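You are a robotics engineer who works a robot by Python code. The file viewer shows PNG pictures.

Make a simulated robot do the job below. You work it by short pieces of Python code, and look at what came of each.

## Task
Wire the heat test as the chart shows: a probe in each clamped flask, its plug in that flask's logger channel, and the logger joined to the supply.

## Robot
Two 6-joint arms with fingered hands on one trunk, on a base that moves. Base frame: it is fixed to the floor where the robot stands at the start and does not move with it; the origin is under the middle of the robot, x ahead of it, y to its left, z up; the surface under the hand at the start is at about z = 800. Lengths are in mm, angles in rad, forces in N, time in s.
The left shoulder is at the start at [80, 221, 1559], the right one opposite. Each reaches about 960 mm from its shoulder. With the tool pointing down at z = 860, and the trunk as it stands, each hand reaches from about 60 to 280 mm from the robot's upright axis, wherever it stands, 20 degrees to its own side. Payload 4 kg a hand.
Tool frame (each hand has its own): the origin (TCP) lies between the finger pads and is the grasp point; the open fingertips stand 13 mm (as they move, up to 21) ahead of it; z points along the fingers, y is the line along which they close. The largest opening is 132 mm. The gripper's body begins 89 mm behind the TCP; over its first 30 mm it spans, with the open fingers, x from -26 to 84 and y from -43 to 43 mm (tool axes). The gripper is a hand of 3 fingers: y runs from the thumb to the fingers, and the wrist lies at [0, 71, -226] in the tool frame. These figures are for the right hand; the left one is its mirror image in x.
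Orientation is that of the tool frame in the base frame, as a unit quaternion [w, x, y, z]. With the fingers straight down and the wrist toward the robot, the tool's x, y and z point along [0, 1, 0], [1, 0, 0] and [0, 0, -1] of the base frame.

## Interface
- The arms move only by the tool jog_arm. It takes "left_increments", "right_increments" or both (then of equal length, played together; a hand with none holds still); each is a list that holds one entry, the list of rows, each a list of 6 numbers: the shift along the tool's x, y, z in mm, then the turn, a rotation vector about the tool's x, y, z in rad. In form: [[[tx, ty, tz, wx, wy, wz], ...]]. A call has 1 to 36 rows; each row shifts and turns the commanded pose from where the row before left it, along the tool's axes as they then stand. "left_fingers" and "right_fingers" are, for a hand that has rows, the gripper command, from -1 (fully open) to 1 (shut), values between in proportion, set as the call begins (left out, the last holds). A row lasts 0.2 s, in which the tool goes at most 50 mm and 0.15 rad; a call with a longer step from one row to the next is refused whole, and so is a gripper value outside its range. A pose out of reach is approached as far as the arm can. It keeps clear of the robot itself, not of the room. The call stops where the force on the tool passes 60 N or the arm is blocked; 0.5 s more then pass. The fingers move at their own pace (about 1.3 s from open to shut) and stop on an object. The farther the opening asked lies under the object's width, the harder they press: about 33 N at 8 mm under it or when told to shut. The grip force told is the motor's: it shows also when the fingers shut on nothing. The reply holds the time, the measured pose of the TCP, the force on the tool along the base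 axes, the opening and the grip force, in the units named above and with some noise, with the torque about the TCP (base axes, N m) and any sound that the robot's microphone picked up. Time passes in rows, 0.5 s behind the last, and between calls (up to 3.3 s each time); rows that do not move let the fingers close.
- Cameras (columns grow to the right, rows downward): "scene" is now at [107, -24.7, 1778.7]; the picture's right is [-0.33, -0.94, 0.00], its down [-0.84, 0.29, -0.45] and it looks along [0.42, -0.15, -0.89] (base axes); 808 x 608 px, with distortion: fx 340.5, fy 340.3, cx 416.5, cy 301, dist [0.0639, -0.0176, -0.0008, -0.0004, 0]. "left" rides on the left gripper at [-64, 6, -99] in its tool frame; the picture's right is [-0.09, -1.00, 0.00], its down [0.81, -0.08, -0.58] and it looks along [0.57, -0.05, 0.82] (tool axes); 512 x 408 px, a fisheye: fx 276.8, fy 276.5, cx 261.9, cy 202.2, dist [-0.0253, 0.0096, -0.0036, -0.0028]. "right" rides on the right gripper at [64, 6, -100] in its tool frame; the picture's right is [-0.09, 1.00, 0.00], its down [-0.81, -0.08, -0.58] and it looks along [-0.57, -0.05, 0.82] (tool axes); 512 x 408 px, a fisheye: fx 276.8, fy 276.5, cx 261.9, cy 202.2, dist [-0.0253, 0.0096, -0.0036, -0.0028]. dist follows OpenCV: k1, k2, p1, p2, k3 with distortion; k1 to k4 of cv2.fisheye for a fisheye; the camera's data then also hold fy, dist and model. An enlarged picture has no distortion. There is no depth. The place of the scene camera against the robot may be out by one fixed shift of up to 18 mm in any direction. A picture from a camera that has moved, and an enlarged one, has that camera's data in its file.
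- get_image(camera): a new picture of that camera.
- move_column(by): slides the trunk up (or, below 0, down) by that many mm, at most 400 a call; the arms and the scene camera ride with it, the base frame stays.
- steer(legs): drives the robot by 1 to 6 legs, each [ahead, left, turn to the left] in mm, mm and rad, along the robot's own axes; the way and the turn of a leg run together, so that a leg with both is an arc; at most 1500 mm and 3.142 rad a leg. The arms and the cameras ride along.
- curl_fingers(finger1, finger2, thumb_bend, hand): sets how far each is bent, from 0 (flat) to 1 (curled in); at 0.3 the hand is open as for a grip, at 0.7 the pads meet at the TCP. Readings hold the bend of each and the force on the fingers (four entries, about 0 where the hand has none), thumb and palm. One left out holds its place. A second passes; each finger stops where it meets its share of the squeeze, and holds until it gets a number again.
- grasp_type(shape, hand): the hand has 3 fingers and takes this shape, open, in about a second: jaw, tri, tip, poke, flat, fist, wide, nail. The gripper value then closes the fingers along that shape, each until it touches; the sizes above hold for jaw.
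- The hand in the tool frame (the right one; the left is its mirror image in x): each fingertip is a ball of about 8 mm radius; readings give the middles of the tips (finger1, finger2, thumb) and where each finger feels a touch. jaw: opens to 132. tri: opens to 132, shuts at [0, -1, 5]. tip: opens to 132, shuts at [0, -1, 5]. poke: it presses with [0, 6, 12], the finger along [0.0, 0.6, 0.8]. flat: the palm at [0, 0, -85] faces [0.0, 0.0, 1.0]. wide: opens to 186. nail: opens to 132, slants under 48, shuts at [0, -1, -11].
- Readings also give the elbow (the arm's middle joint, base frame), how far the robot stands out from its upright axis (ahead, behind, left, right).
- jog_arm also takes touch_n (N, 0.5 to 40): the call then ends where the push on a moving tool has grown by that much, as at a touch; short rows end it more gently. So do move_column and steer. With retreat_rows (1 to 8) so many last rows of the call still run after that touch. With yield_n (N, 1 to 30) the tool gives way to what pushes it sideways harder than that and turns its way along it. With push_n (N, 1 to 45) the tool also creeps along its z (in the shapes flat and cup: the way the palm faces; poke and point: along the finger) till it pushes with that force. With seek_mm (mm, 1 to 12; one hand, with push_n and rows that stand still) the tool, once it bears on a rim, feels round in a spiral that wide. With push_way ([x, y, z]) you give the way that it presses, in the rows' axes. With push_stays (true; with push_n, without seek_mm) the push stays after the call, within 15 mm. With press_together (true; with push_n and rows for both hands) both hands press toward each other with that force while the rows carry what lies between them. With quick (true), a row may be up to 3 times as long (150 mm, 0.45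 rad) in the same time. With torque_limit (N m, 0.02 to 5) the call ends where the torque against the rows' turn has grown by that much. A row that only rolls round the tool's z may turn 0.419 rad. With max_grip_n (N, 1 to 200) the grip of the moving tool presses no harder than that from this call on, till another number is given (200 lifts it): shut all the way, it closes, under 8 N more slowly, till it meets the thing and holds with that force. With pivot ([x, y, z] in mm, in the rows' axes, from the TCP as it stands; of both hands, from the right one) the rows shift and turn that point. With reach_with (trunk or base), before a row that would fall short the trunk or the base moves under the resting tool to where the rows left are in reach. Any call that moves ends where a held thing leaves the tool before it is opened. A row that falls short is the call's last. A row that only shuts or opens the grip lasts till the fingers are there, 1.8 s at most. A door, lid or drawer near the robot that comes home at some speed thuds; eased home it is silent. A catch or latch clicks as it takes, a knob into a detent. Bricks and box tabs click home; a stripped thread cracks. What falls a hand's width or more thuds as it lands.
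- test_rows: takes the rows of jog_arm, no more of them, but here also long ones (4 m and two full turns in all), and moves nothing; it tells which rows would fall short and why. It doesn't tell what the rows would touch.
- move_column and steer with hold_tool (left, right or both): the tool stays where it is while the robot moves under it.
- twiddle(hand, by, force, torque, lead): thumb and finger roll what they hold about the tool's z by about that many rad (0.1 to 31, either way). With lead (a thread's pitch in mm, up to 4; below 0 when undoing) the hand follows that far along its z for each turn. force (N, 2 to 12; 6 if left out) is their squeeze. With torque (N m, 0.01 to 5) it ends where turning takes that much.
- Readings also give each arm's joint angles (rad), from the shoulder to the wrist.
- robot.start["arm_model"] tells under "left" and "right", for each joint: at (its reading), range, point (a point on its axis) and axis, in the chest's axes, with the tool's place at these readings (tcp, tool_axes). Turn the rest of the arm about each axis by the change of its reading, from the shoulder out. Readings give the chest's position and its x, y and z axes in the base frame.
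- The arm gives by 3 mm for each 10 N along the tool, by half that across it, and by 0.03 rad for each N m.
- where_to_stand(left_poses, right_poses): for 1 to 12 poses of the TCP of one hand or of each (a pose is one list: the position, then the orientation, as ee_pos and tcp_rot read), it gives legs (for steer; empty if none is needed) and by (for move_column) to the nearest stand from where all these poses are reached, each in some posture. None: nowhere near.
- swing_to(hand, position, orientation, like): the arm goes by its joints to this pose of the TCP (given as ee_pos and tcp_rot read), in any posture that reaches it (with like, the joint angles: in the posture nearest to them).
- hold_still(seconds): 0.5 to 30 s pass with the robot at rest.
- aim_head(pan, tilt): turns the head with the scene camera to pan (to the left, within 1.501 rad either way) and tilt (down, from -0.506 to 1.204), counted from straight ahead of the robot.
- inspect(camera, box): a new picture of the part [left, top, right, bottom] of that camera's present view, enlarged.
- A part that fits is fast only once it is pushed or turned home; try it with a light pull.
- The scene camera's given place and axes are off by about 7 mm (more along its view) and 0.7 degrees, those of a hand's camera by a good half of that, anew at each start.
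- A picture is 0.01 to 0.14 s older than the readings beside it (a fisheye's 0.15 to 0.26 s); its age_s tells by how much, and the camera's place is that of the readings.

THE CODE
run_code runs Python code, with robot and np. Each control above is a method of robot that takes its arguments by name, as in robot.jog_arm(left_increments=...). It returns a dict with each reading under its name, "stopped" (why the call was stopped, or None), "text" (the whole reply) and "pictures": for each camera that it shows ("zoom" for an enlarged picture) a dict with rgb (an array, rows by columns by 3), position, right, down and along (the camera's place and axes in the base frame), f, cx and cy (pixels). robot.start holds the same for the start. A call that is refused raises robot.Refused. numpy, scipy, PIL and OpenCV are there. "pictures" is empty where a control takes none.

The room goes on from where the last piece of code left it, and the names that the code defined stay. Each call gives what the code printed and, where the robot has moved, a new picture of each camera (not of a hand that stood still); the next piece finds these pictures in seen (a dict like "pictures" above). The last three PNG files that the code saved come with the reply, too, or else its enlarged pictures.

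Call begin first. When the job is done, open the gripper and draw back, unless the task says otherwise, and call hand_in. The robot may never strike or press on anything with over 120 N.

Request:
begin()

```text
The code runs in /workdir/runs/start0.
time_s: 0.0
left_ee_pos: [600.0, 220.5, 942.2]
left_tcp_rot: [-0.001, 0.708, 0.707, -0.001]
left_ft_force: [-1.2, 0.5, 0.0]
left_moment: [0.02, 0.02, 0.02]
left_finger_gap: 131.9
left_gripper_force: 0.1
left_shape: jaw
left_bend: [0.3, 0.3, 0.3]
left_finger forces: [0.0, 0.1, 0.1, 0.0, 0.0, 0.0]
left_fingertips: [[-12.0, 73.3, 4.3], [12.8, 74.9, 5.0], [-0.2, -74.6, 4.8]]
left_joint angles: [0.0, 0.677, 0.0, 0.646, 0.0, -2.019, 0.0]
left_elbow: [344.1, 221.6, 1290.4]
right_ee_pos: [600.7, -220.1, 942.9]
right_tcp_rot: [0.0, 0.707, 0.707, 0.0]
right_ft_force: [0.1, -0.6, -0.6]
right_moment: [0.04, 0.01, -0.02]
right_finger_gap: 131.8
right_gripper_force: 0.1
right_shape: jaw
right_bend: [0.3, 0.3, 0.3]
right_finger forces: [0.0, 0.0, 0.0, 0.0, 0.1, 0.0]
right_fingertips: [[12.3, 73.4, 4.7], [-12.1, 74.0, 6.4], [-0.4, -74.9, 4.6]]
right_joint angles: [0.0, 0.679, 0.0, 0.642, 0.0, -2.018, 0.0]
right_elbow: [342.5, -220.7, 1291.4]
trunk travel left (down, up): [-812.0, 28.0]
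robot x, y, heading: [0.4, 1.8, -0.002]
stands out: [726.0, 290.0, 292.0, 293.0]
chest position: [5.5, -0.1, 1559.5]
chest axes: [[1.0, 0.0, -0.0036], [0.0, 1.0, 0.0], [0.0036, 0.0, 1.0]]
head pan, tilt: [-0.337, 1.101]
at 0 s; pictures: scene, right, left
```

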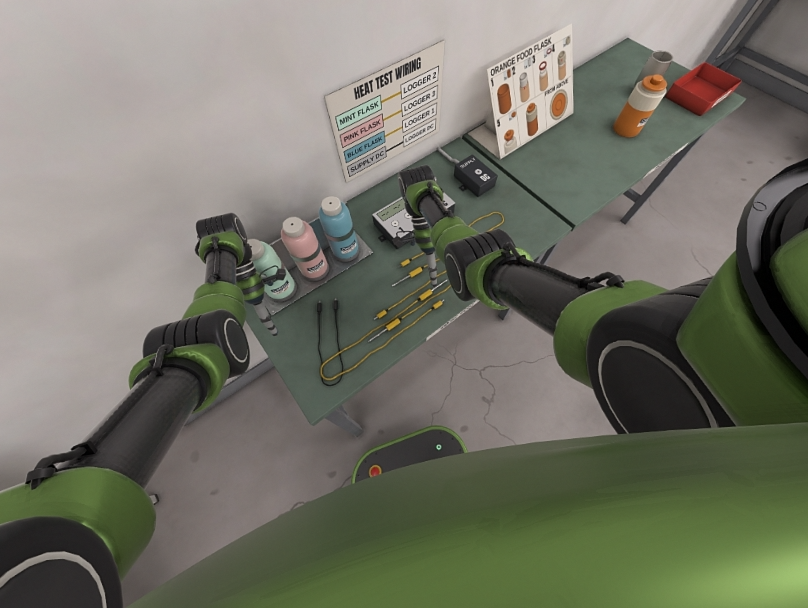

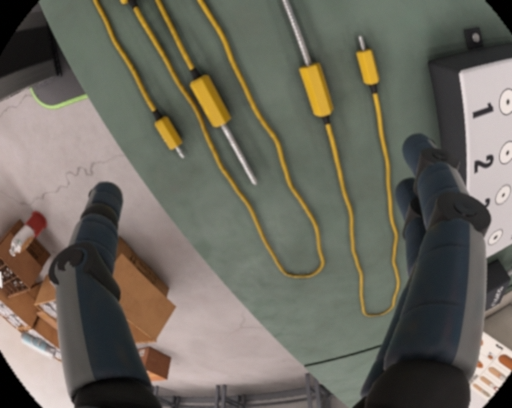

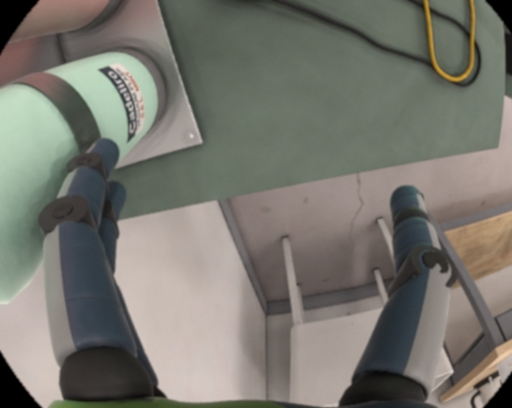

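```python
import numpy as np, cv2, json
from PIL import Image
print(robot.start.keys())
for k,v in robot.start['pictures'].items():
    print(k,{a:b for a,b in v.items() if a!='rgb'})
print(json.dumps(robot.start['arm_model'],default=lambda o:np.array(o).tolist()))
r=robot.inspect(camera='scene',box=[310,30,470,190]); Image.fromarray(r['pictures']['zoom']['rgb']).save('a.png')
r=robot.inspect(camera='scene',box=[230,180,390,320]); Image.fromarray(r['pictures']['zoom']['rgb']).save('b.png')
r=robot.inspect(camera='scene',box=[300,190,530,400]); Image.fromarray(r['pictures']['zoom']['rgb']).save('c.png')
print({a:b for a,b in r['pictures']['zoom'].items() if a!='rgb'}, r['pictures']['zoom']['rgb'].shape)
```

```text
dict_keys(['stopped', 'text', 'time_s', 'left_ee_pos', 'left_tcp_rot', 'left_ft_force', 'left_moment', 'left_finger_gap', 'left_gripper_force', 'left_shape', 'left_bend', 'left_finger forces', 'left_fingertips', 'left_joint angles', 'left_elbow', 'right_ee_pos', 'right_tcp_rot', 'right_ft_force', 'right_moment', 'right_finger_gap', 'right_gripper_force', 'right_shape', 'right_bend', 'right_finger forces', 'right_fingertips', 'right_joint angles', 'right_elbow', 'trunk travel left (down, up)', 'robot x, y, heading', 'stands out', 'chest position', 'chest axes', 'head pan, tilt', 'pictures', 'arm_model'])
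scene {'position': array([ 107. ,  -24.7, 1778.7]), 'right': array([-0.3303, -0.9439,  0.0012]), 'down': array([-0.8436,  0.2947, -0.449 ]), 'along': array([ 0.4234, -0.1493, -0.8935]), 'f': 340.5, 'cx': 416.5, 'cy': 301.0, 'fy': 340.3, 'dist': array([ 0.0639, -0.0176, -0.0008, -0.0004,  0.    ]), 'model': 'radial', 'age_s': 0.123}
right {'position': array([ 606.1, -157.4, 1042. ]), 'right': array([ 9.958e-01, -9.200e-02, -2.000e-04]), 'down': array([-0.0752, -0.8149,  0.5747]), 'along': array([-0.053 , -0.5723, -0.8184]), 'f': 276.8, 'cx': 261.9, 'cy': 202.2, 'fy': 276.5, 'dist': array([-0.0253,  0.0096, -0.0036, -0.0028]), 'model': 'fisheye', 'age_s': 0.248}
left {'position': array([ 604.9,  156.5, 1040.7]), 'right': array([-0.9957, -0.0927,  0.0013]), 'down': array([-0.0752,  0.8151,  0.5744]), 'along': array([-0.0543,  0.5718, -0.8185]), 'f': 276.8, 'cx': 261.9, 'cy': 202.2, 'fy': 276.5, 'dist': array([-0.0253,  0.0096, -0.0036, -0.0028]), 'model': 'fisheye', 'age_s': 0.246}
{"left": {"at": [0.0, 0.67771, 0.0, 0.6463, 0.0, -2.01987, 0.0], "range": [[-1.8675, 1.8675], [-1.15192, 2.16421], [0.0, 0.0], [0.03491, 2.56563], [-2.86234, 2.86234], [-2.00713, 2.00713], [-3.00197, 3.00197]], "point": [[74.0, 220.8, 104.0], [74.4, 220.8, 0.4], [145.3, 220.8, -87.0], [340.1, 220.8, -267.0], [437.2, 220.8, -330.1], [662.9, 220.9, -386.1], [618.2, 220.8, -440.0]], "axis": [[-0.0036, 0.0, 1.0], [0.0, -1.0, 0.0], [0.0, 0.0, 0.0], [0.0, -1.0, 0.0], [-0.9706, 0.0, 0.2407], [0.0, -1.0, 0.0], [0.6382, 0.0, 0.7699]], "slides": [false, false, false, false, false, false, false], "tcp": [593.5, 220.8, -612.1], "tool_axes": [[0.0, 1.0, 0.0], [1.0, 0.0, 0.006], [0.006, 0.0, -1.0]]}, "right": {"at": [0.0, 0.67946, 0.0, 0.64263, 0.0, -2.01778, 0.0], "range": [[-1.8675, 1.8675], [-1.15192, 2.16421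], [0.0, 0.0], [0.03491, 2.56563], [-2.86234, 2.86234], [-2.00713, 2.00713], [-3.00197, 3.00197]], "point": [[74.0, -220.8, 104.0], [74.4, -220.8, 0.4], [145.4, -220.8, -86.9], [340.5, -220.8, -266.5], [437.5, -220.8, -329.9], [663.1, -220.8, -386.3], [618.4, -220.8, -440.2]], "axis": [[0.0036, 0.0, -1.0], [0.0, -1.0, 0.0], [0.0, 0.0, 0.0], [0.0, -1.0, 0.0], [0.9701, 0.0, -0.2427], [0.0, -1.0, 0.0001], [-0.6383, -0.0001, -0.7698]], "slides": [false, false, false, false, false, false, false], "tcp": [593.7, -220.9, -612.4], "tool_axes": [[0.0, 1.0, -0.0001], [1.0, 0.0, 0.0059], [0.0059, -0.0001, -1.0]]}}
{'position': array([ 107. ,  -24.7, 1778.7]), 'right': array([-0.3303, -0.9439,  0.0012]), 'down': array([-0.8436,  0.2947, -0.449 ]), 'along': array([ 0.4234, -0.1493, -0.8935]), 'f': 993.3, 'cx': 408.1, 'cy': 321.5, 'age_s': 0.123} (609, 808, 3)
at 0 s; pictures: a.png, b.png, c.png
```

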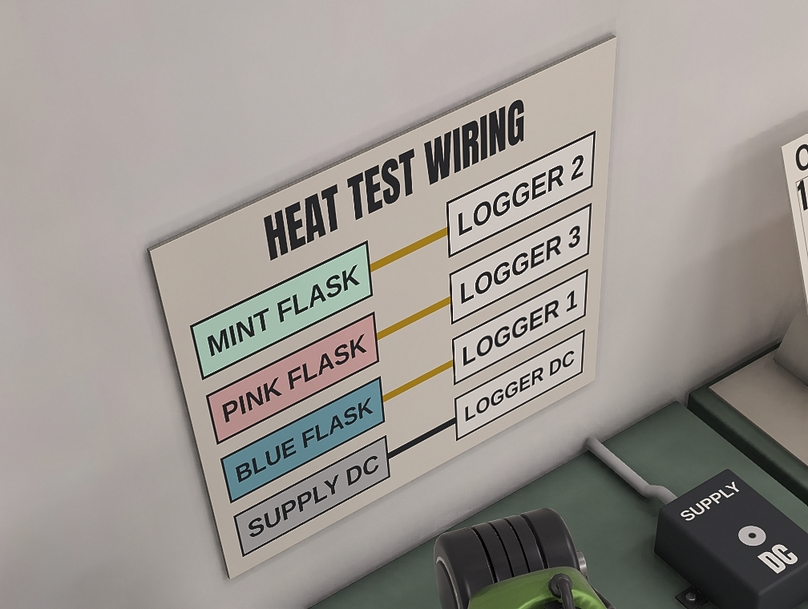

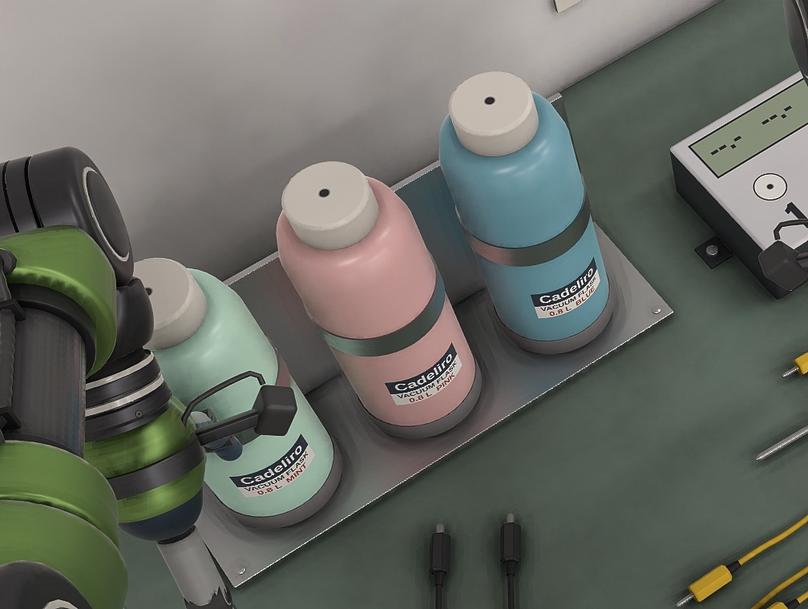

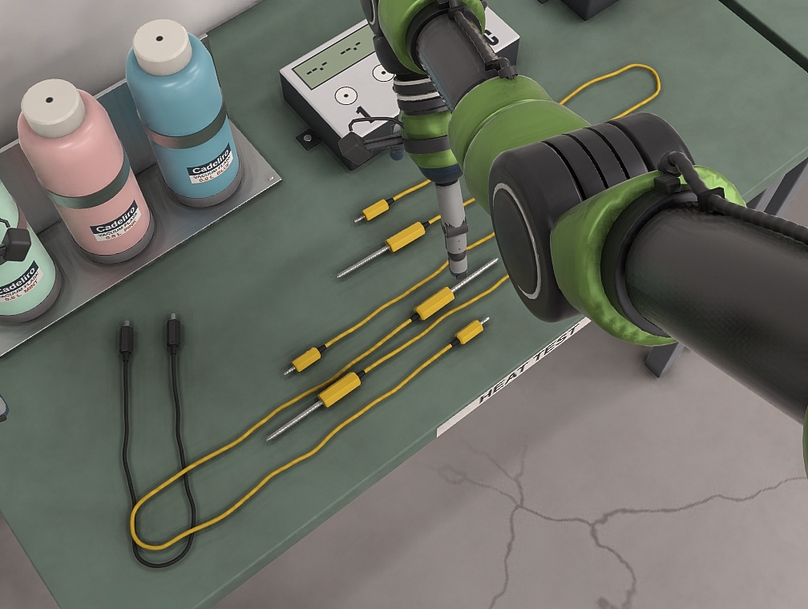

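```python
from scipy.spatial.transform import Rotation as Rot
S={'last':robot.start}
def q2R(q): return Rot.from_quat([q[1],q[2],q[3],q[0]]).as_matrix()
def R2q(R):
    q=Rot.from_matrix(R).as_quat(); return [float(q[3]),float(q[0]),float(q[1]),float(q[2])]
def ray(c,u,v):
    fy=c.get('fy',c['f'])
    K=np.array([[c['f'],0,c['cx']],[0,fy,c['cy']],[0,0,1.]])
    p=np.array([[[u,v]]],float)
    if 'dist' in c and c.get('model')=='fisheye':
        x,y=cv2.fisheye.undistortPoints(p,K,np.array(c['dist'],float))[0,0]
    elif 'dist' in c:
        x,y=cv2.undistortPoints(p,K,np.array(c['dist'],float))[0,0]
    else:
        x,y=(u-c['cx'])/c['f'],(v-c['cy'])/fy
    d=x*np.array(c['right'])+y*np.array(c['down'])+np.array(c['along'])
    return np.array(c['position'],float),d/np.linalg.norm(d)
def onz(c,u,v,z):
    o,d=ray(c,u,v); return o+d*(z-o[2])/d[2]
def proj(c,P):
    P=np.atleast_2d(np.array(P,float))-np.array(c['position'])
    M=np.array([c['right'],c['down'],c['along']]); X=P@M.T
    fy=c.get('fy',c['f'])
    K=np.array([[c['f'],0,c['cx']],[0,fy,c['cy']],[0,0,1.]])
    if 'dist' in c and c.get('model')=='fisheye':
        r=np.hypot(X[:,0],X[:,1]); th=np.arctan2(r,X[:,2]); k=c['dist']
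        td=th*(1+k[0]*th**2+k[1]*th**4+k[2]*th**6+k[3]*th**8)
        s=td/np.maximum(r,1e-9)
        return np.c_[c['cx']+c['f']*X[:,0]*s,c['cy']+fy*X[:,1]*s]
    d=np.array(c['dist'],float) if 'dist' in c else np.zeros(5)
    return cv2.projectPoints(X.reshape(-1,1,3),np.zeros(3),np.zeros(3),K,d)[0][:,0]
def tri(rays):
    A=np.zeros((3,3));b=np.zeros(3)
    for o,d in rays:
        M=np.eye(3)-np.outer(d,d);A+=M;b+=M@o
    p=np.linalg.solve(A,b)
    return p,[float(np.linalg.norm((np.eye(3)-np.outer(d,d))@(p-o))) for o,d in rays]
def zoom(cam,box,name=None):
    r=robot.inspect(camera=cam,box=[int(b) for b in box]); c=r['pictures']['zoom']
    if name: Image.fromarray(c['rgb']).save(name)
    return c
np.set_printoptions(precision=1,suppress=True)
c0=robot.start['pictures']['scene']
for n,(u,v) in dict(tl=(313,425),edge=(571,229),plug=(319,308),plug2=(336,304),plateL=(277,314),plateR=(372,252),wall=(460,137)).items():
    print(n,onz(c0,u,v,800))
for n,(u,v) in dict(mint=(258,246),pink=(293,225),blue=(330,204)).items():
    print(n,[onz(c0,u,v,z) for z in (1000,1040,1080)])
for n,(u,v) in dict(sup=(478,172),log1=(396,224)).items():
    print(n,[onz(c0,u,v,z) for z in (830,850)])
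cr=robot.start['pictures']['right']
print(onz(cr,315,90,806),onz(cr,368,68,806),onz(cr,209,99,806),onz(cr,168,133,806), onz(cr,507,100,840))
```

```text
tl [309.9 197.8 800. ]
edge [ 659.7 -799.6  800. ]
plug [649.  111.4 800. ]
plug2 [645.3  57.7 800. ]
plateL [671.3 238.  800. ]
plateR [ 800.5 -105.7  800. ]
wall [1232.3 -611.8  800. ]
mint [array([ 778.2,  199.4, 1000. ]), array([ 743.8,  187.9, 1040. ]), array([ 709.3,  176.4, 1080. ])]
pink [array([ 820.2,   96.9, 1000. ]), array([ 783.6,   90.6, 1040. ]), array([ 746.9,   84.4, 1080. ])]
blue [array([ 862.9,  -19.6, 1000. ]), array([ 824.1,  -19.9, 1040. ]), array([ 785.3,  -20.1, 1080. ])]
sup [array([ 997.6, -585.4,  830. ]), array([ 978.8, -573.6,  850. ])]
log1 [array([ 865.3, -215.2,  830. ]), array([ 849.3, -211.2,  850. ])]
[ 647.1 -209.1  806. ] [ 695.6 -189.   806. ] [ 555.1 -208.9  806. ] [ 510.5 -235.3  806. ] [ 845.4 -198.   840. ]
at 0 s; pictures: none, as the robot has not moved
```

```python
from scipy.optimize import least_squares
AM=robot.start['arm_model']
def chest(r=None):
    r=r or S['last']
    return np.array(r['chest position'],float),np.array(r['chest axes'],float).T
def fk_chest(h,q,links=False):
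    m=AM[h]; R=np.eye(3); t=np.zeros(3); pts=[]
    for i in range(7):
        a=np.array(m['axis'][i],float); p=np.array(m['point'][i],float)
        pts.append(R@p+t)
        if np.linalg.norm(a)<.5: continue
        Ri=Rot.from_rotvec(a/np.linalg.norm(a)*(q[i]-m['at'][i])).as_matrix()
        t=t+R@(p-Ri@p); R=R@Ri
    P=R@np.array(m['tcp'])+t; Rt=R@np.array(m['tool_axes']).T
    return (P,Rt,pts) if links else (P,Rt)
def fk(h,q,ch=None):
    cp,cR=ch or chest(); P,R,pts=fk_chest(h,q,True)
    return cp+cR@P,cR@R,[cp+cR@p for p in pts]
for h in ('left','right'):
    P,R,pts=fk(h,robot.start[h+'_joint angles']); print(P,robot.start[h+'_ee_pos'],np.round(R,3).tolist(),pts)
def pose(h,r=None):
    r=r or S['last']; return np.array(r[h+'_ee_pos'],float),q2R(r[h+'_tcp_rot'])
def mkrows(p0,R0,p1,R1,step=30,astep=0.12,nmin=1):
    rv=Rot.from_matrix(R0.T@R1).as_rotvec()
    n=int(max(nmin,np.ceil(np.linalg.norm(p1-p0)/step),np.ceil(np.linalg.norm(rv)/astep)))
    rows=[];R=R0.copy();dR=Rot.from_rotvec(rv/n).as_matrix()
    for i in range(n):
        rows.append([float(x) for x in list(R.T@((p1-p0)/n))+list(rv/n)]); R=R@dR
    return rows
p,R=pose('left')
print(robot.test_rows(left_increments=[mkrows(p,R,p+[-150,100,120],R)])['text'])
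p,R=pose('right')
print(robot.test_rows(right_increments=[mkrows(p,R,p+[-200,-250,120],R)])['text'])
```

```text
[596.5 220.7 944.8] [600.0, 220.5, 942.2] [[0.0, 1.0, 0.002], [1.0, 0.0, 0.0], [0.0, 0.002, -1.0]] [array([  79.9,  220.7, 1663.2]), array([  79.9,  220.7, 1559.6]), array([ 150.4,  220.7, 1471.9]), array([ 344.4,  220.7, 1291.1]), array([ 441.3,  220.7, 1227.5]), array([ 666.7,  220.8, 1170.5]), array([ 621.8,  220.7, 1116.8])]
[ 596.4 -221.   944.6] [600.7, -220.1, 942.9] [[-0.0, 1.0, 0.001], [1.0, -0.0, -0.0], [-0.0, 0.001, -1.0]] [array([  79.9, -220.9, 1663.2]), array([  79.9, -220.9, 1559.6]), array([ 150.5, -220.9, 1472. ]), array([ 344.9, -220.9, 1291.7]), array([ 441.6, -220.9, 1227.8]), array([ 667. , -220.9, 1170.3]), array([ 622. , -220.9, 1116.7])]
left hand would fall short: row 1, 2, 3, 4, 5, 6, 7, 8 (row 1: joint 5 at its end (1 is at the shoulder); short by 27.0 mm and 0.0 rad; no clear posture reaches the last pose from here; it does with the base 450.0 mm ahead and 0.0 to the left; with reach_with the robot looks for a place from which the rows are in reach)
left fingertips at the last pose, as now bent (base frame): [[522.0, 309.0, 1058.0], [522.0, 333.0, 1058.0], [373.0, 321.0, 1059.0]]
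right hand would fall short: row 1, 2, 3, 4, 5, 6, 7, 8, 9, 10, 11, 12 (row 1: joint 5 at its end (1 is at the shoulder); short by 27.0 mm and 0.0 rad; no clear posture reaches the last pose from here; it does with the base 450.0 mm ahead and 0.0 to the left; with reach_with the robot looks for a place from which the rows are in reach)
right fingertips at the last pose, as now bent (base frame): [[472.0, -458.0, 1059.0], [472.0, -482.0, 1059.0], [323.0, -470.0, 1060.0]]
at 0 s; pictures: scene
```

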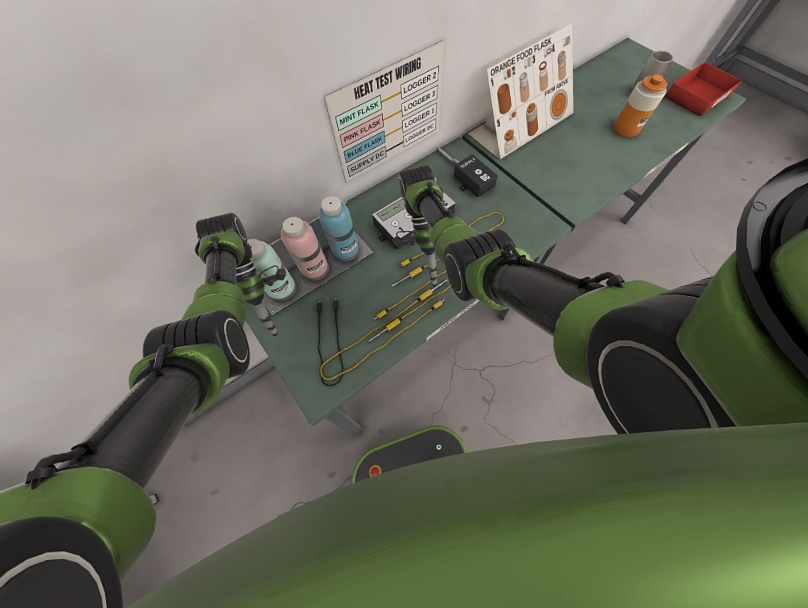

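```python
def upd(r):
    S['last']=r
    return r
def brief(r,hs=('left','right')):
    s=f"t={r['time_s']} stop={r['stopped']}"
    for h in hs:
        s+=f"\n {h}: p={np.array(r[h+'_ee_pos'])} F={np.array(r[h+'_ft_force'])} M={r[h+'_moment']} gap={r[h+'_finger_gap']} grip={r[h+'_gripper_force']} q={r[h+'_joint angles']}"
    print(s)
def rows_from_poses(ps):
    rows=[]
    for (p0,R0),(p1,R1) in zip(ps[:-1],ps[1:]):
        rows.append([float(x) for x in list(R0.T@(p1-p0))+list(Rot.from_matrix(R0.T@R1).as_rotvec())])
    return rows
def jrows(h,q1,n):
    q0=np.array(S['last'][h+'_joint angles']); q1=np.array(q1)
    return rows_from_poses([fk(h,q0+(q1-q0)*s)[:2] for s in np.linspace(0,1,n+1)])
ql=np.array(S['last']['left_joint angles']); ql[0]=0.9; ql[5]=-1.9
qr=np.array(S['last']['right_joint angles']); qr[0]=1.0; qr[5]=-1.9
print(fk('left',ql)[0],fk('right',qr)[0])
ql0=np.array(S['last']['left_joint angles'])
for s in np.linspace(0,1,6):
    P,R,_=fk('left',ql0+(ql-ql0)*s); print(P,P+R@[0,82,5])
L=jrows('left',ql,20);Rr=jrows('right',qr,20)
t=robot.test_rows(left_increments=[L],right_increments=[Rr]);print(t['text'])
```

```text
[418.  646.7 938. ] [ 373.5 -678.4  937.9]
[596.5 220.7 944.8] [678.5 220.7 939.9]
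[593.4 314.1 943.2] [674.2 328.8 940.3]
[573.5 406.5 941.7] [650.3 435.4 940.8]
[536.9 494.7 940.3] [607.4 536.9 941.4]
[484.6 575.7 939.1] [546.3 629.8 942.1]
[418.  646.7 938. ] [468.9 711.  943. ]
every row is in reach
left fingertips at the last pose, as now bent (base frame): [[475.0, 697.0, 941.0], [456.0, 712.0, 941.0], [374.0, 589.0, 924.0]]
right fingertips at the last pose, as now bent (base frame): [[426.0, -735.0, 941.0], [406.0, -748.0, 941.0], [336.0, -617.0, 924.0]]
at 0 s; pictures: scene
```

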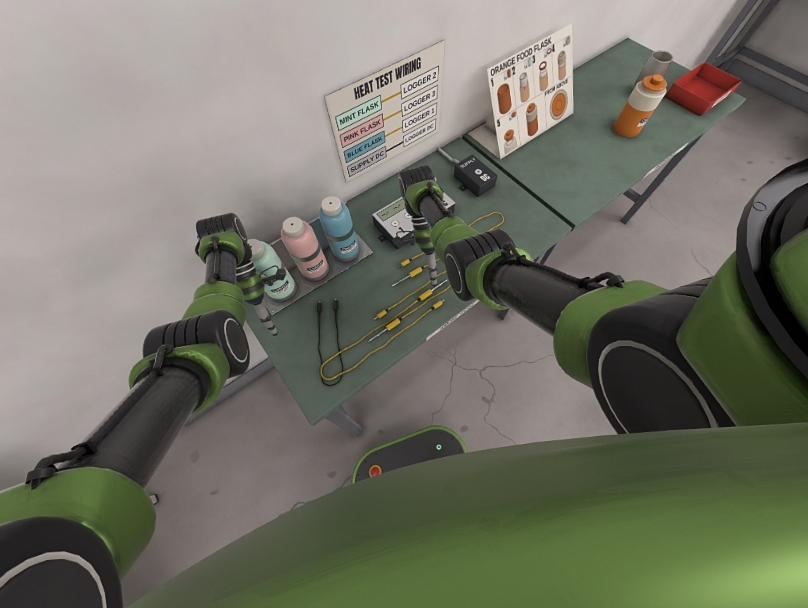

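```python
r=upd(robot.jog_arm(left_increments=[L],right_increments=[Rr]));print(r['text'])
```

```text
time_s: 5.5
left_ee_pos: [419.8, 645.8, 936.0]
left_tcp_rot: [0.017, 0.33, 0.942, 0.055]
left_ft_force: [0.6, 0.3, 0.5]
left_moment: [0.0, 0.0, -0.02]
left_finger_gap: 131.9
left_gripper_force: 0.0
left_shape: jaw
left_bend: [0.3, 0.3, 0.3]
left_finger forces: [0.0, 0.0, 0.0, 0.0, 0.1, 0.0]
left_fingertips: [[-12.0, 73.3, 4.3], [12.8, 74.9, 5.0], [-0.2, -74.6, 4.8]]
left_joint angles: [0.899, 0.681, 0.0, 0.635, -0.002, -1.897, 0.0]
left_elbow: [247.8, 430.1, 1292.9]
right_ee_pos: [378.6, -676.9, 938.1]
right_tcp_rot: [0.057, 0.958, 0.28, 0.016]
right_ft_force: [0.9, 0.3, -0.2]
right_moment: [0.0, -0.02, 0.01]
right_finger_gap: 131.8
right_gripper_force: 0.2
right_shape: jaw
right_bend: [0.3, 0.3, 0.3]
right_finger forces: [0.1, 0.0, 0.0, 0.0, 0.0, 0.1]
right_fingertips: [[12.3, 73.4, 4.7], [-12.1, 74.0, 6.4], [-0.4, -74.9, 4.6]]
right_joint angles: [0.995, 0.679, 0.0, 0.648, 0.003, -1.906, 0.007]
right_elbow: [224.8, -441.9, 1293.1]
left joints allow a turn about the tool's z of: [2.967, -2.967]
right joints allow a turn about the tool's z of: [2.967, -2.967]
trunk travel left (down, up): [-812.0, 28.0]
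robot x, y, heading: [0.4, 1.8, -0.002]
stands out: [512.0, 290.0, 747.0, 780.0]
chest position: [4.1, 0.0, 1559.3]
chest axes: [[1.0, 0.0, -0.0023], [0.0, 1.0, 0.0001], [0.0023, -0.0001, 1.0]]
head pan, tilt: [-0.337, 1.101]
at 5 s; pictures: scene, right, left
```

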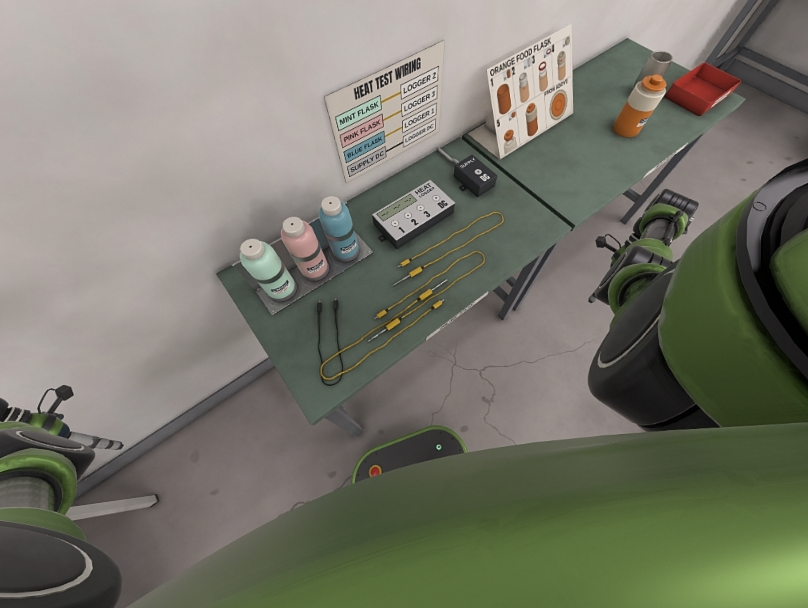

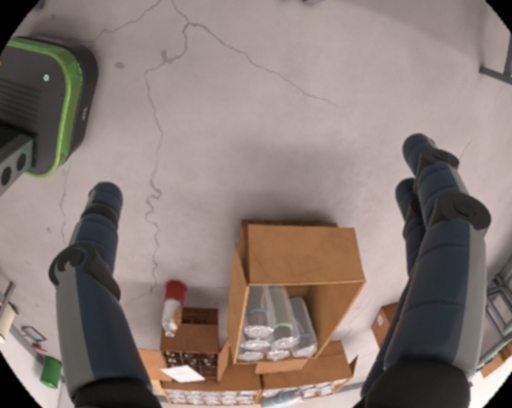

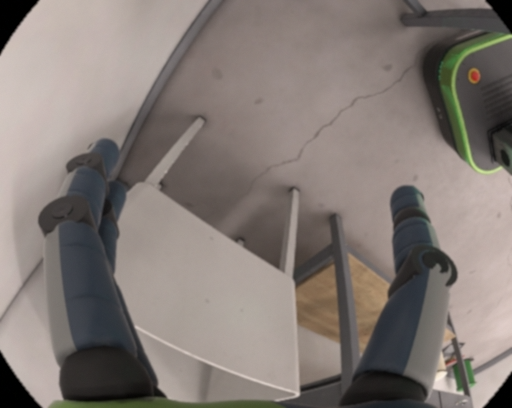

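```python
Z0={}
Z0['log']=zoom('scene',[365,150,505,255],'a.png')
Z0['leads']=zoom('scene',[360,240,495,345],'b.png')
Z0['blk']=zoom('scene',[290,285,425,390],'c.png')
Z0['fl']=zoom('scene',[225,185,385,320])
Z0['all']=zoom('scene',[200,130,590,430])
```

```text
at 5 s; pictures: a.png, b.png, c.png
```

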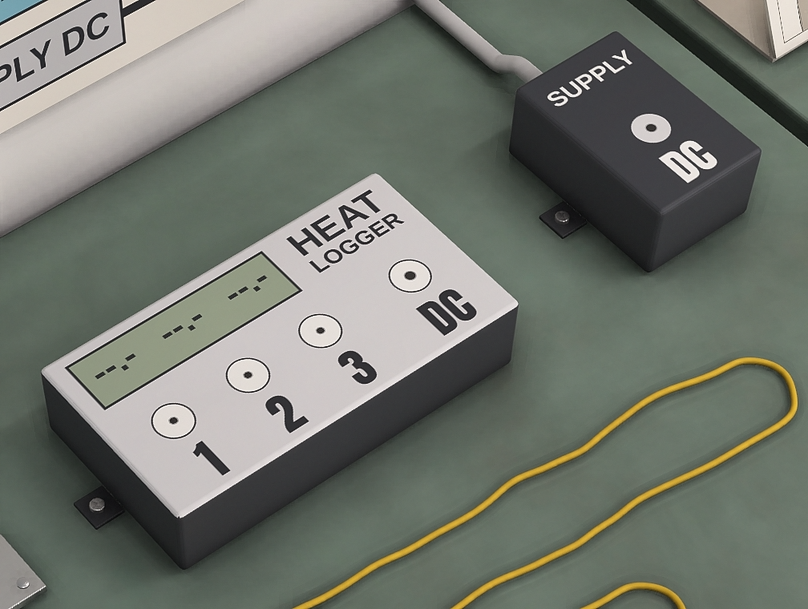

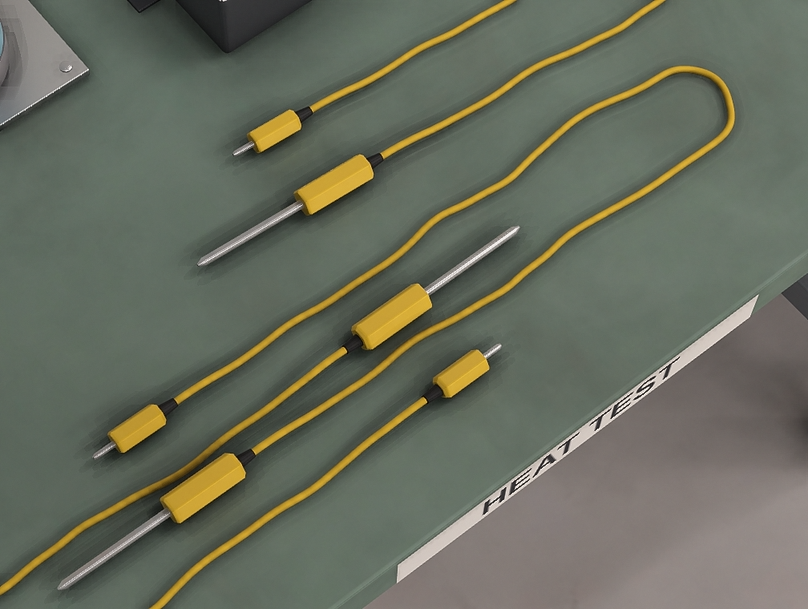

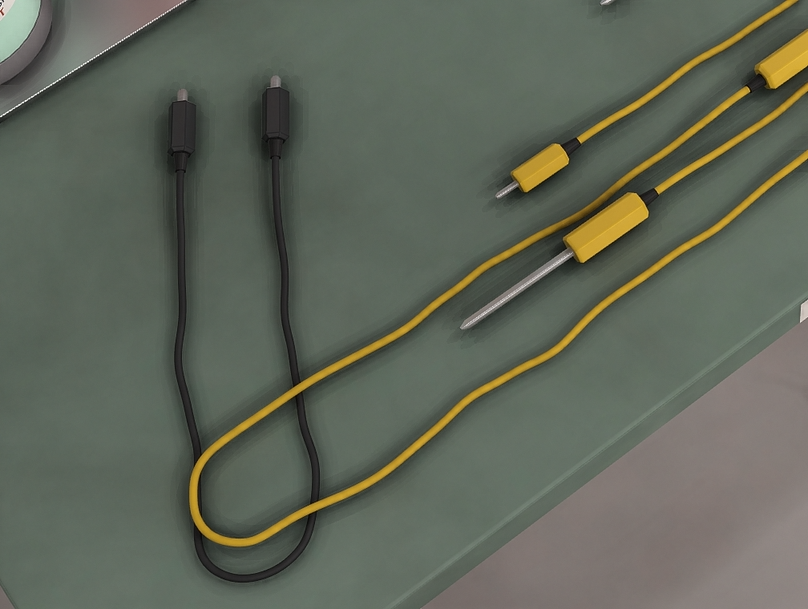

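```python
c=Z0['leads']
def meas(c,pts,z):
    P=[onz(c,u,v,z) for u,v in pts]
    return P,[round(float(np.linalg.norm(a-b)),1) for a,b in zip(P[:-1],P[1:])]
print('plugA',meas(c,[(233,154),(253,143),(297,119),(313,110)],807))
print('probeA',meas(c,[(198,264),(301,203),(369,165),(384,156)],808))
print('probeB',meas(c,[(519,228),(425,293),(359,338),(345,349)],808))
print('plugB',meas(c,[(501,345),(483,357),(440,388),(425,399)],807))
print('plugC',meas(c,[(93,457),(114,443),(161,413),(177,402)],807))
print('probeC',meas(c,[(59,587),(168,511),(239,463),(255,451)],808))
c=Z0['blk']
print('blk1',meas(c,[(183,89),(182,104),(180,151),(180,172)],807))
print('blk2',meas(c,[(276,75),(276,91),(275,138),(275,158)],807))
print('w',meas(c,[(262,115),(290,115)],807), meas(c,[(593,211),(613,243)],808),meas(c,[(530,156),(547,181)],807))
c=Z0['log']
o=onz(c,184,568,800); 
print('log corner',o,[ (z,onz(c,180,517,z)) for z in (835,840,845,850)])
o=onz(c,649,271,800); 
print('sup corner',o,[ (z,onz(c,661,213,z)) for z in (840,850,860)])
for sh in ('tip','tri','nail','jaw'):
    r=upd(robot.grasp_type(shape=sh,hand='right'))
    print(sh,'open',r['right_fingertips'],r['right_finger_gap'],r['right_bend'])
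    for g in (0.5,0.8):
        r=upd(robot.jog_arm(right_increments=[[[0]*6]*5],right_fingers=g))
        print(sh,g,r['right_fingertips'],r['right_finger_gap'],r['right_bend'])
    S[sh]=r['pictures']['right']['rgb']
Image.fromarray(np.vstack([np.hstack([S['tip'],S['tri']]),np.hstack([S['nail'],S['jaw']])])).save('a.png')
```

```text
plugA ([array([ 709.7, -171.1,  807. ]), array([ 713.1, -184.4,  807. ]), array([ 720.4, -213.9,  807. ]), array([ 723.2, -224.8,  807. ])], [13.7, 30.4, 11.3])
probeA ([array([ 646.1, -129.9,  808. ]), array([ 664.8, -197.5,  808. ]), array([ 676. , -242.8,  808. ]), array([ 679., -253.,  808.])], [70.1, 46.7, 10.7])
probeB ([array([ 608.3, -309.1,  808. ]), array([ 586.6, -244. ,  808. ]), array([ 572.1, -199.8,  808. ]), array([ 568.2, -190.2,  808. ])], [68.6, 46.5, 10.3])
plugB ([array([ 542.6, -272.5,  807. ]), array([ 539. , -260.4,  807. ]), array([ 529.1, -231.4,  807. ]), array([ 525.6, -221.4,  807. ])], [12.6, 30.6, 10.6])
plugC ([array([552. , -41.4, 807. ]), array([556.2, -54.3, 807. ]), array([564.9, -83.4, 807. ]), array([568.4, -93.5, 807. ])], [13.6, 30.3, 10.7])
probeC ([array([486.6,  -4.3, 808. ]), array([508.5, -70.1, 808. ]), array([ 522.4, -114.1,  808. ]), array([ 526.3, -124.3,  808. ])], [69.4, 46.1, 11.0])
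blk1 ([array([670.8, 103.2, 807. ]), array([661.9, 105.6, 807. ]), array([634.2, 112.6, 807. ]), array([621.9, 115.2, 807. ])], [9.2, 28.5, 12.6])
blk2 ([array([662.4,  52.9, 807. ]), array([652.7,  55.2, 807. ]), array([624.9,  62.3, 807. ]), array([613.2,  65. , 807. ])], [9.9, 28.7, 12.0])
w ([array([640.8,  65.8, 807. ]), array([635.8,  51.3, 807. ])], [15.3]) ([array([526.3, -87.9, 808. ]), array([505.2, -92.4, 808. ])], [21.5]) ([array([568.8, -65.4, 807. ]), array([551.6, -69.8, 807. ])], [17.8])
log corner [ 784.5 -191.1  800. ] [(835, array([ 795.7, -194.1,  835. ])), (840, array([ 792. , -193.2,  840. ])), (845, array([ 788.4, -192.3,  845. ])), (850, array([ 784.7, -191.4,  850. ]))]
sup corner [ 909.  -551.1  800. ] [(840, array([ 918.6, -556.8,  840. ])), (850, array([ 909.9, -551.1,  850. ])), (860, array([ 901.2, -545.4,  860. ]))]
tip open [[12.3, 73.4, 4.7], [-12.1, 74.0, 6.4], [-0.4, -74.9, 4.6]] 131.8 [0.3, 0.3, 0.3]
tip 0.5 [[12.7, 24.5, 4.4], [-12.0, 24.2, 5.4], [0.2, -25.0, 4.5]] 32.0 [0.6, 0.6, 0.6]
tip 0.8 [[11.8, 14.1, 4.9], [-11.7, 13.6, 3.8], [0.7, -15.9, 3.7]] 13.5 [0.66, 0.66, 0.66]
Traceback (most recent call last):
  File "code7", line 27, in <module>
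    S[sh]=r['pictures']['right']['rgb']
          ~~~~~~~~~~~~~^^^^^^^^^
KeyError: 'right'
at 11 s; pictures: scene, right
```

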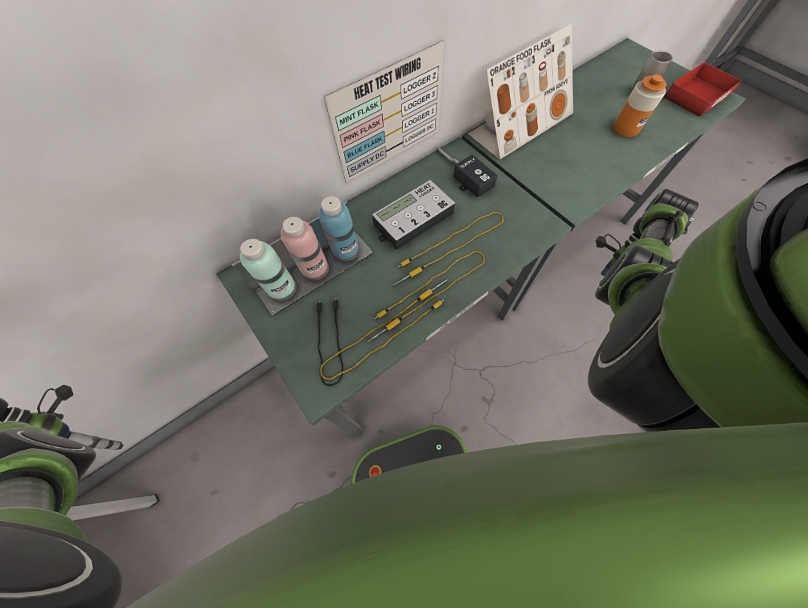

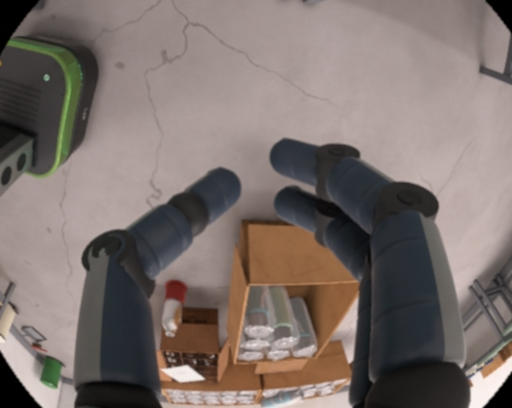

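```python
def img(cam):
    return robot.get_image(camera=cam)['pictures'][cam]
ims=[]
for sh in ('nail','jaw'):
    r=upd(robot.grasp_type(shape=sh,hand='right'))
    for g in (0.5,0.75,1.0):
        r=upd(robot.jog_arm(right_increments=[[[0]*6]*5],right_fingers=g))
        print(sh,g,r['right_fingertips'],r['right_finger_gap'],r['right_bend'])
        if g==0.75: ims.append(zoom('right',[60,60,460,380])['rgb'])
Image.fromarray(np.hstack(ims)).save('a.png')
r=upd(robot.aim_head(pan=-1.3,tilt=0.95)); c=img('scene'); Image.fromarray(c['rgb']).save('b.png'); S['cR']=c
r=upd(robot.aim_head(pan=1.2,tilt=0.95)); c=img('scene'); Image.fromarray(c['rgb']).save('c.png'); S['cL']=c
r=upd(robot.aim_head(pan=0.0,tilt=1.0))
c=img('right'); print([onz(c,u,v,z) for u,v,z in ((243,222,0),(335,222,0),(247,226,250),(354,228,250),(175,290,0),(98,60,100),(40,178,200))])
```

```text
nail 0.5 [[11.9, 24.0, -11.4], [-12.4, 23.7, -11.0], [-0.2, -25.9, -11.9]] 32.6 [0.65, 0.65, 0.48]
nail 0.75 [[11.8, 15.9, -11.3], [-11.9, 15.3, -11.0], [-0.5, -16.6, -11.3]] 16.7 [0.71, 0.71, 0.5]
nail 1.0 [[11.9, 2.7, -10.6], [-12.1, 2.2, -10.4], [0.4, -1.7, -14.3]] 0.0 [0.77, 0.77, 0.63]
jaw 0.5 [[11.5, 25.0, 5.8], [-12.1, 25.3, 5.1], [0.7, -25.4, 4.1]] 32.3 [0.6, 0.6, 0.6]
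jaw 0.75 [[12.2, 16.3, 4.4], [-11.6, 16.2, 4.7], [-0.1, -17.4, 3.7]] 15.8 [0.65, 0.65, 0.65]
jaw 1.0 [[11.6, -1.0, 2.5], [-12.3, -1.2, 1.8], [-0.2, 1.3, -0.7]] 0.1 [0.74, 0.74, 0.75]
[array([ -294.9, -1046.8,     0. ]), array([ -120.2, -1487.4,     0. ]), array([-132.1, -970.5,  250. ]), array([   17.2, -1384.9,   250. ]), array([-941.5, -883.6,    0. ]), array([ 207.1, -240.9,  100. ]), array([-284.8, -117.2,  200. ])]
at 31 s; pictures: scene, right, a.png, b.png, c.png
```

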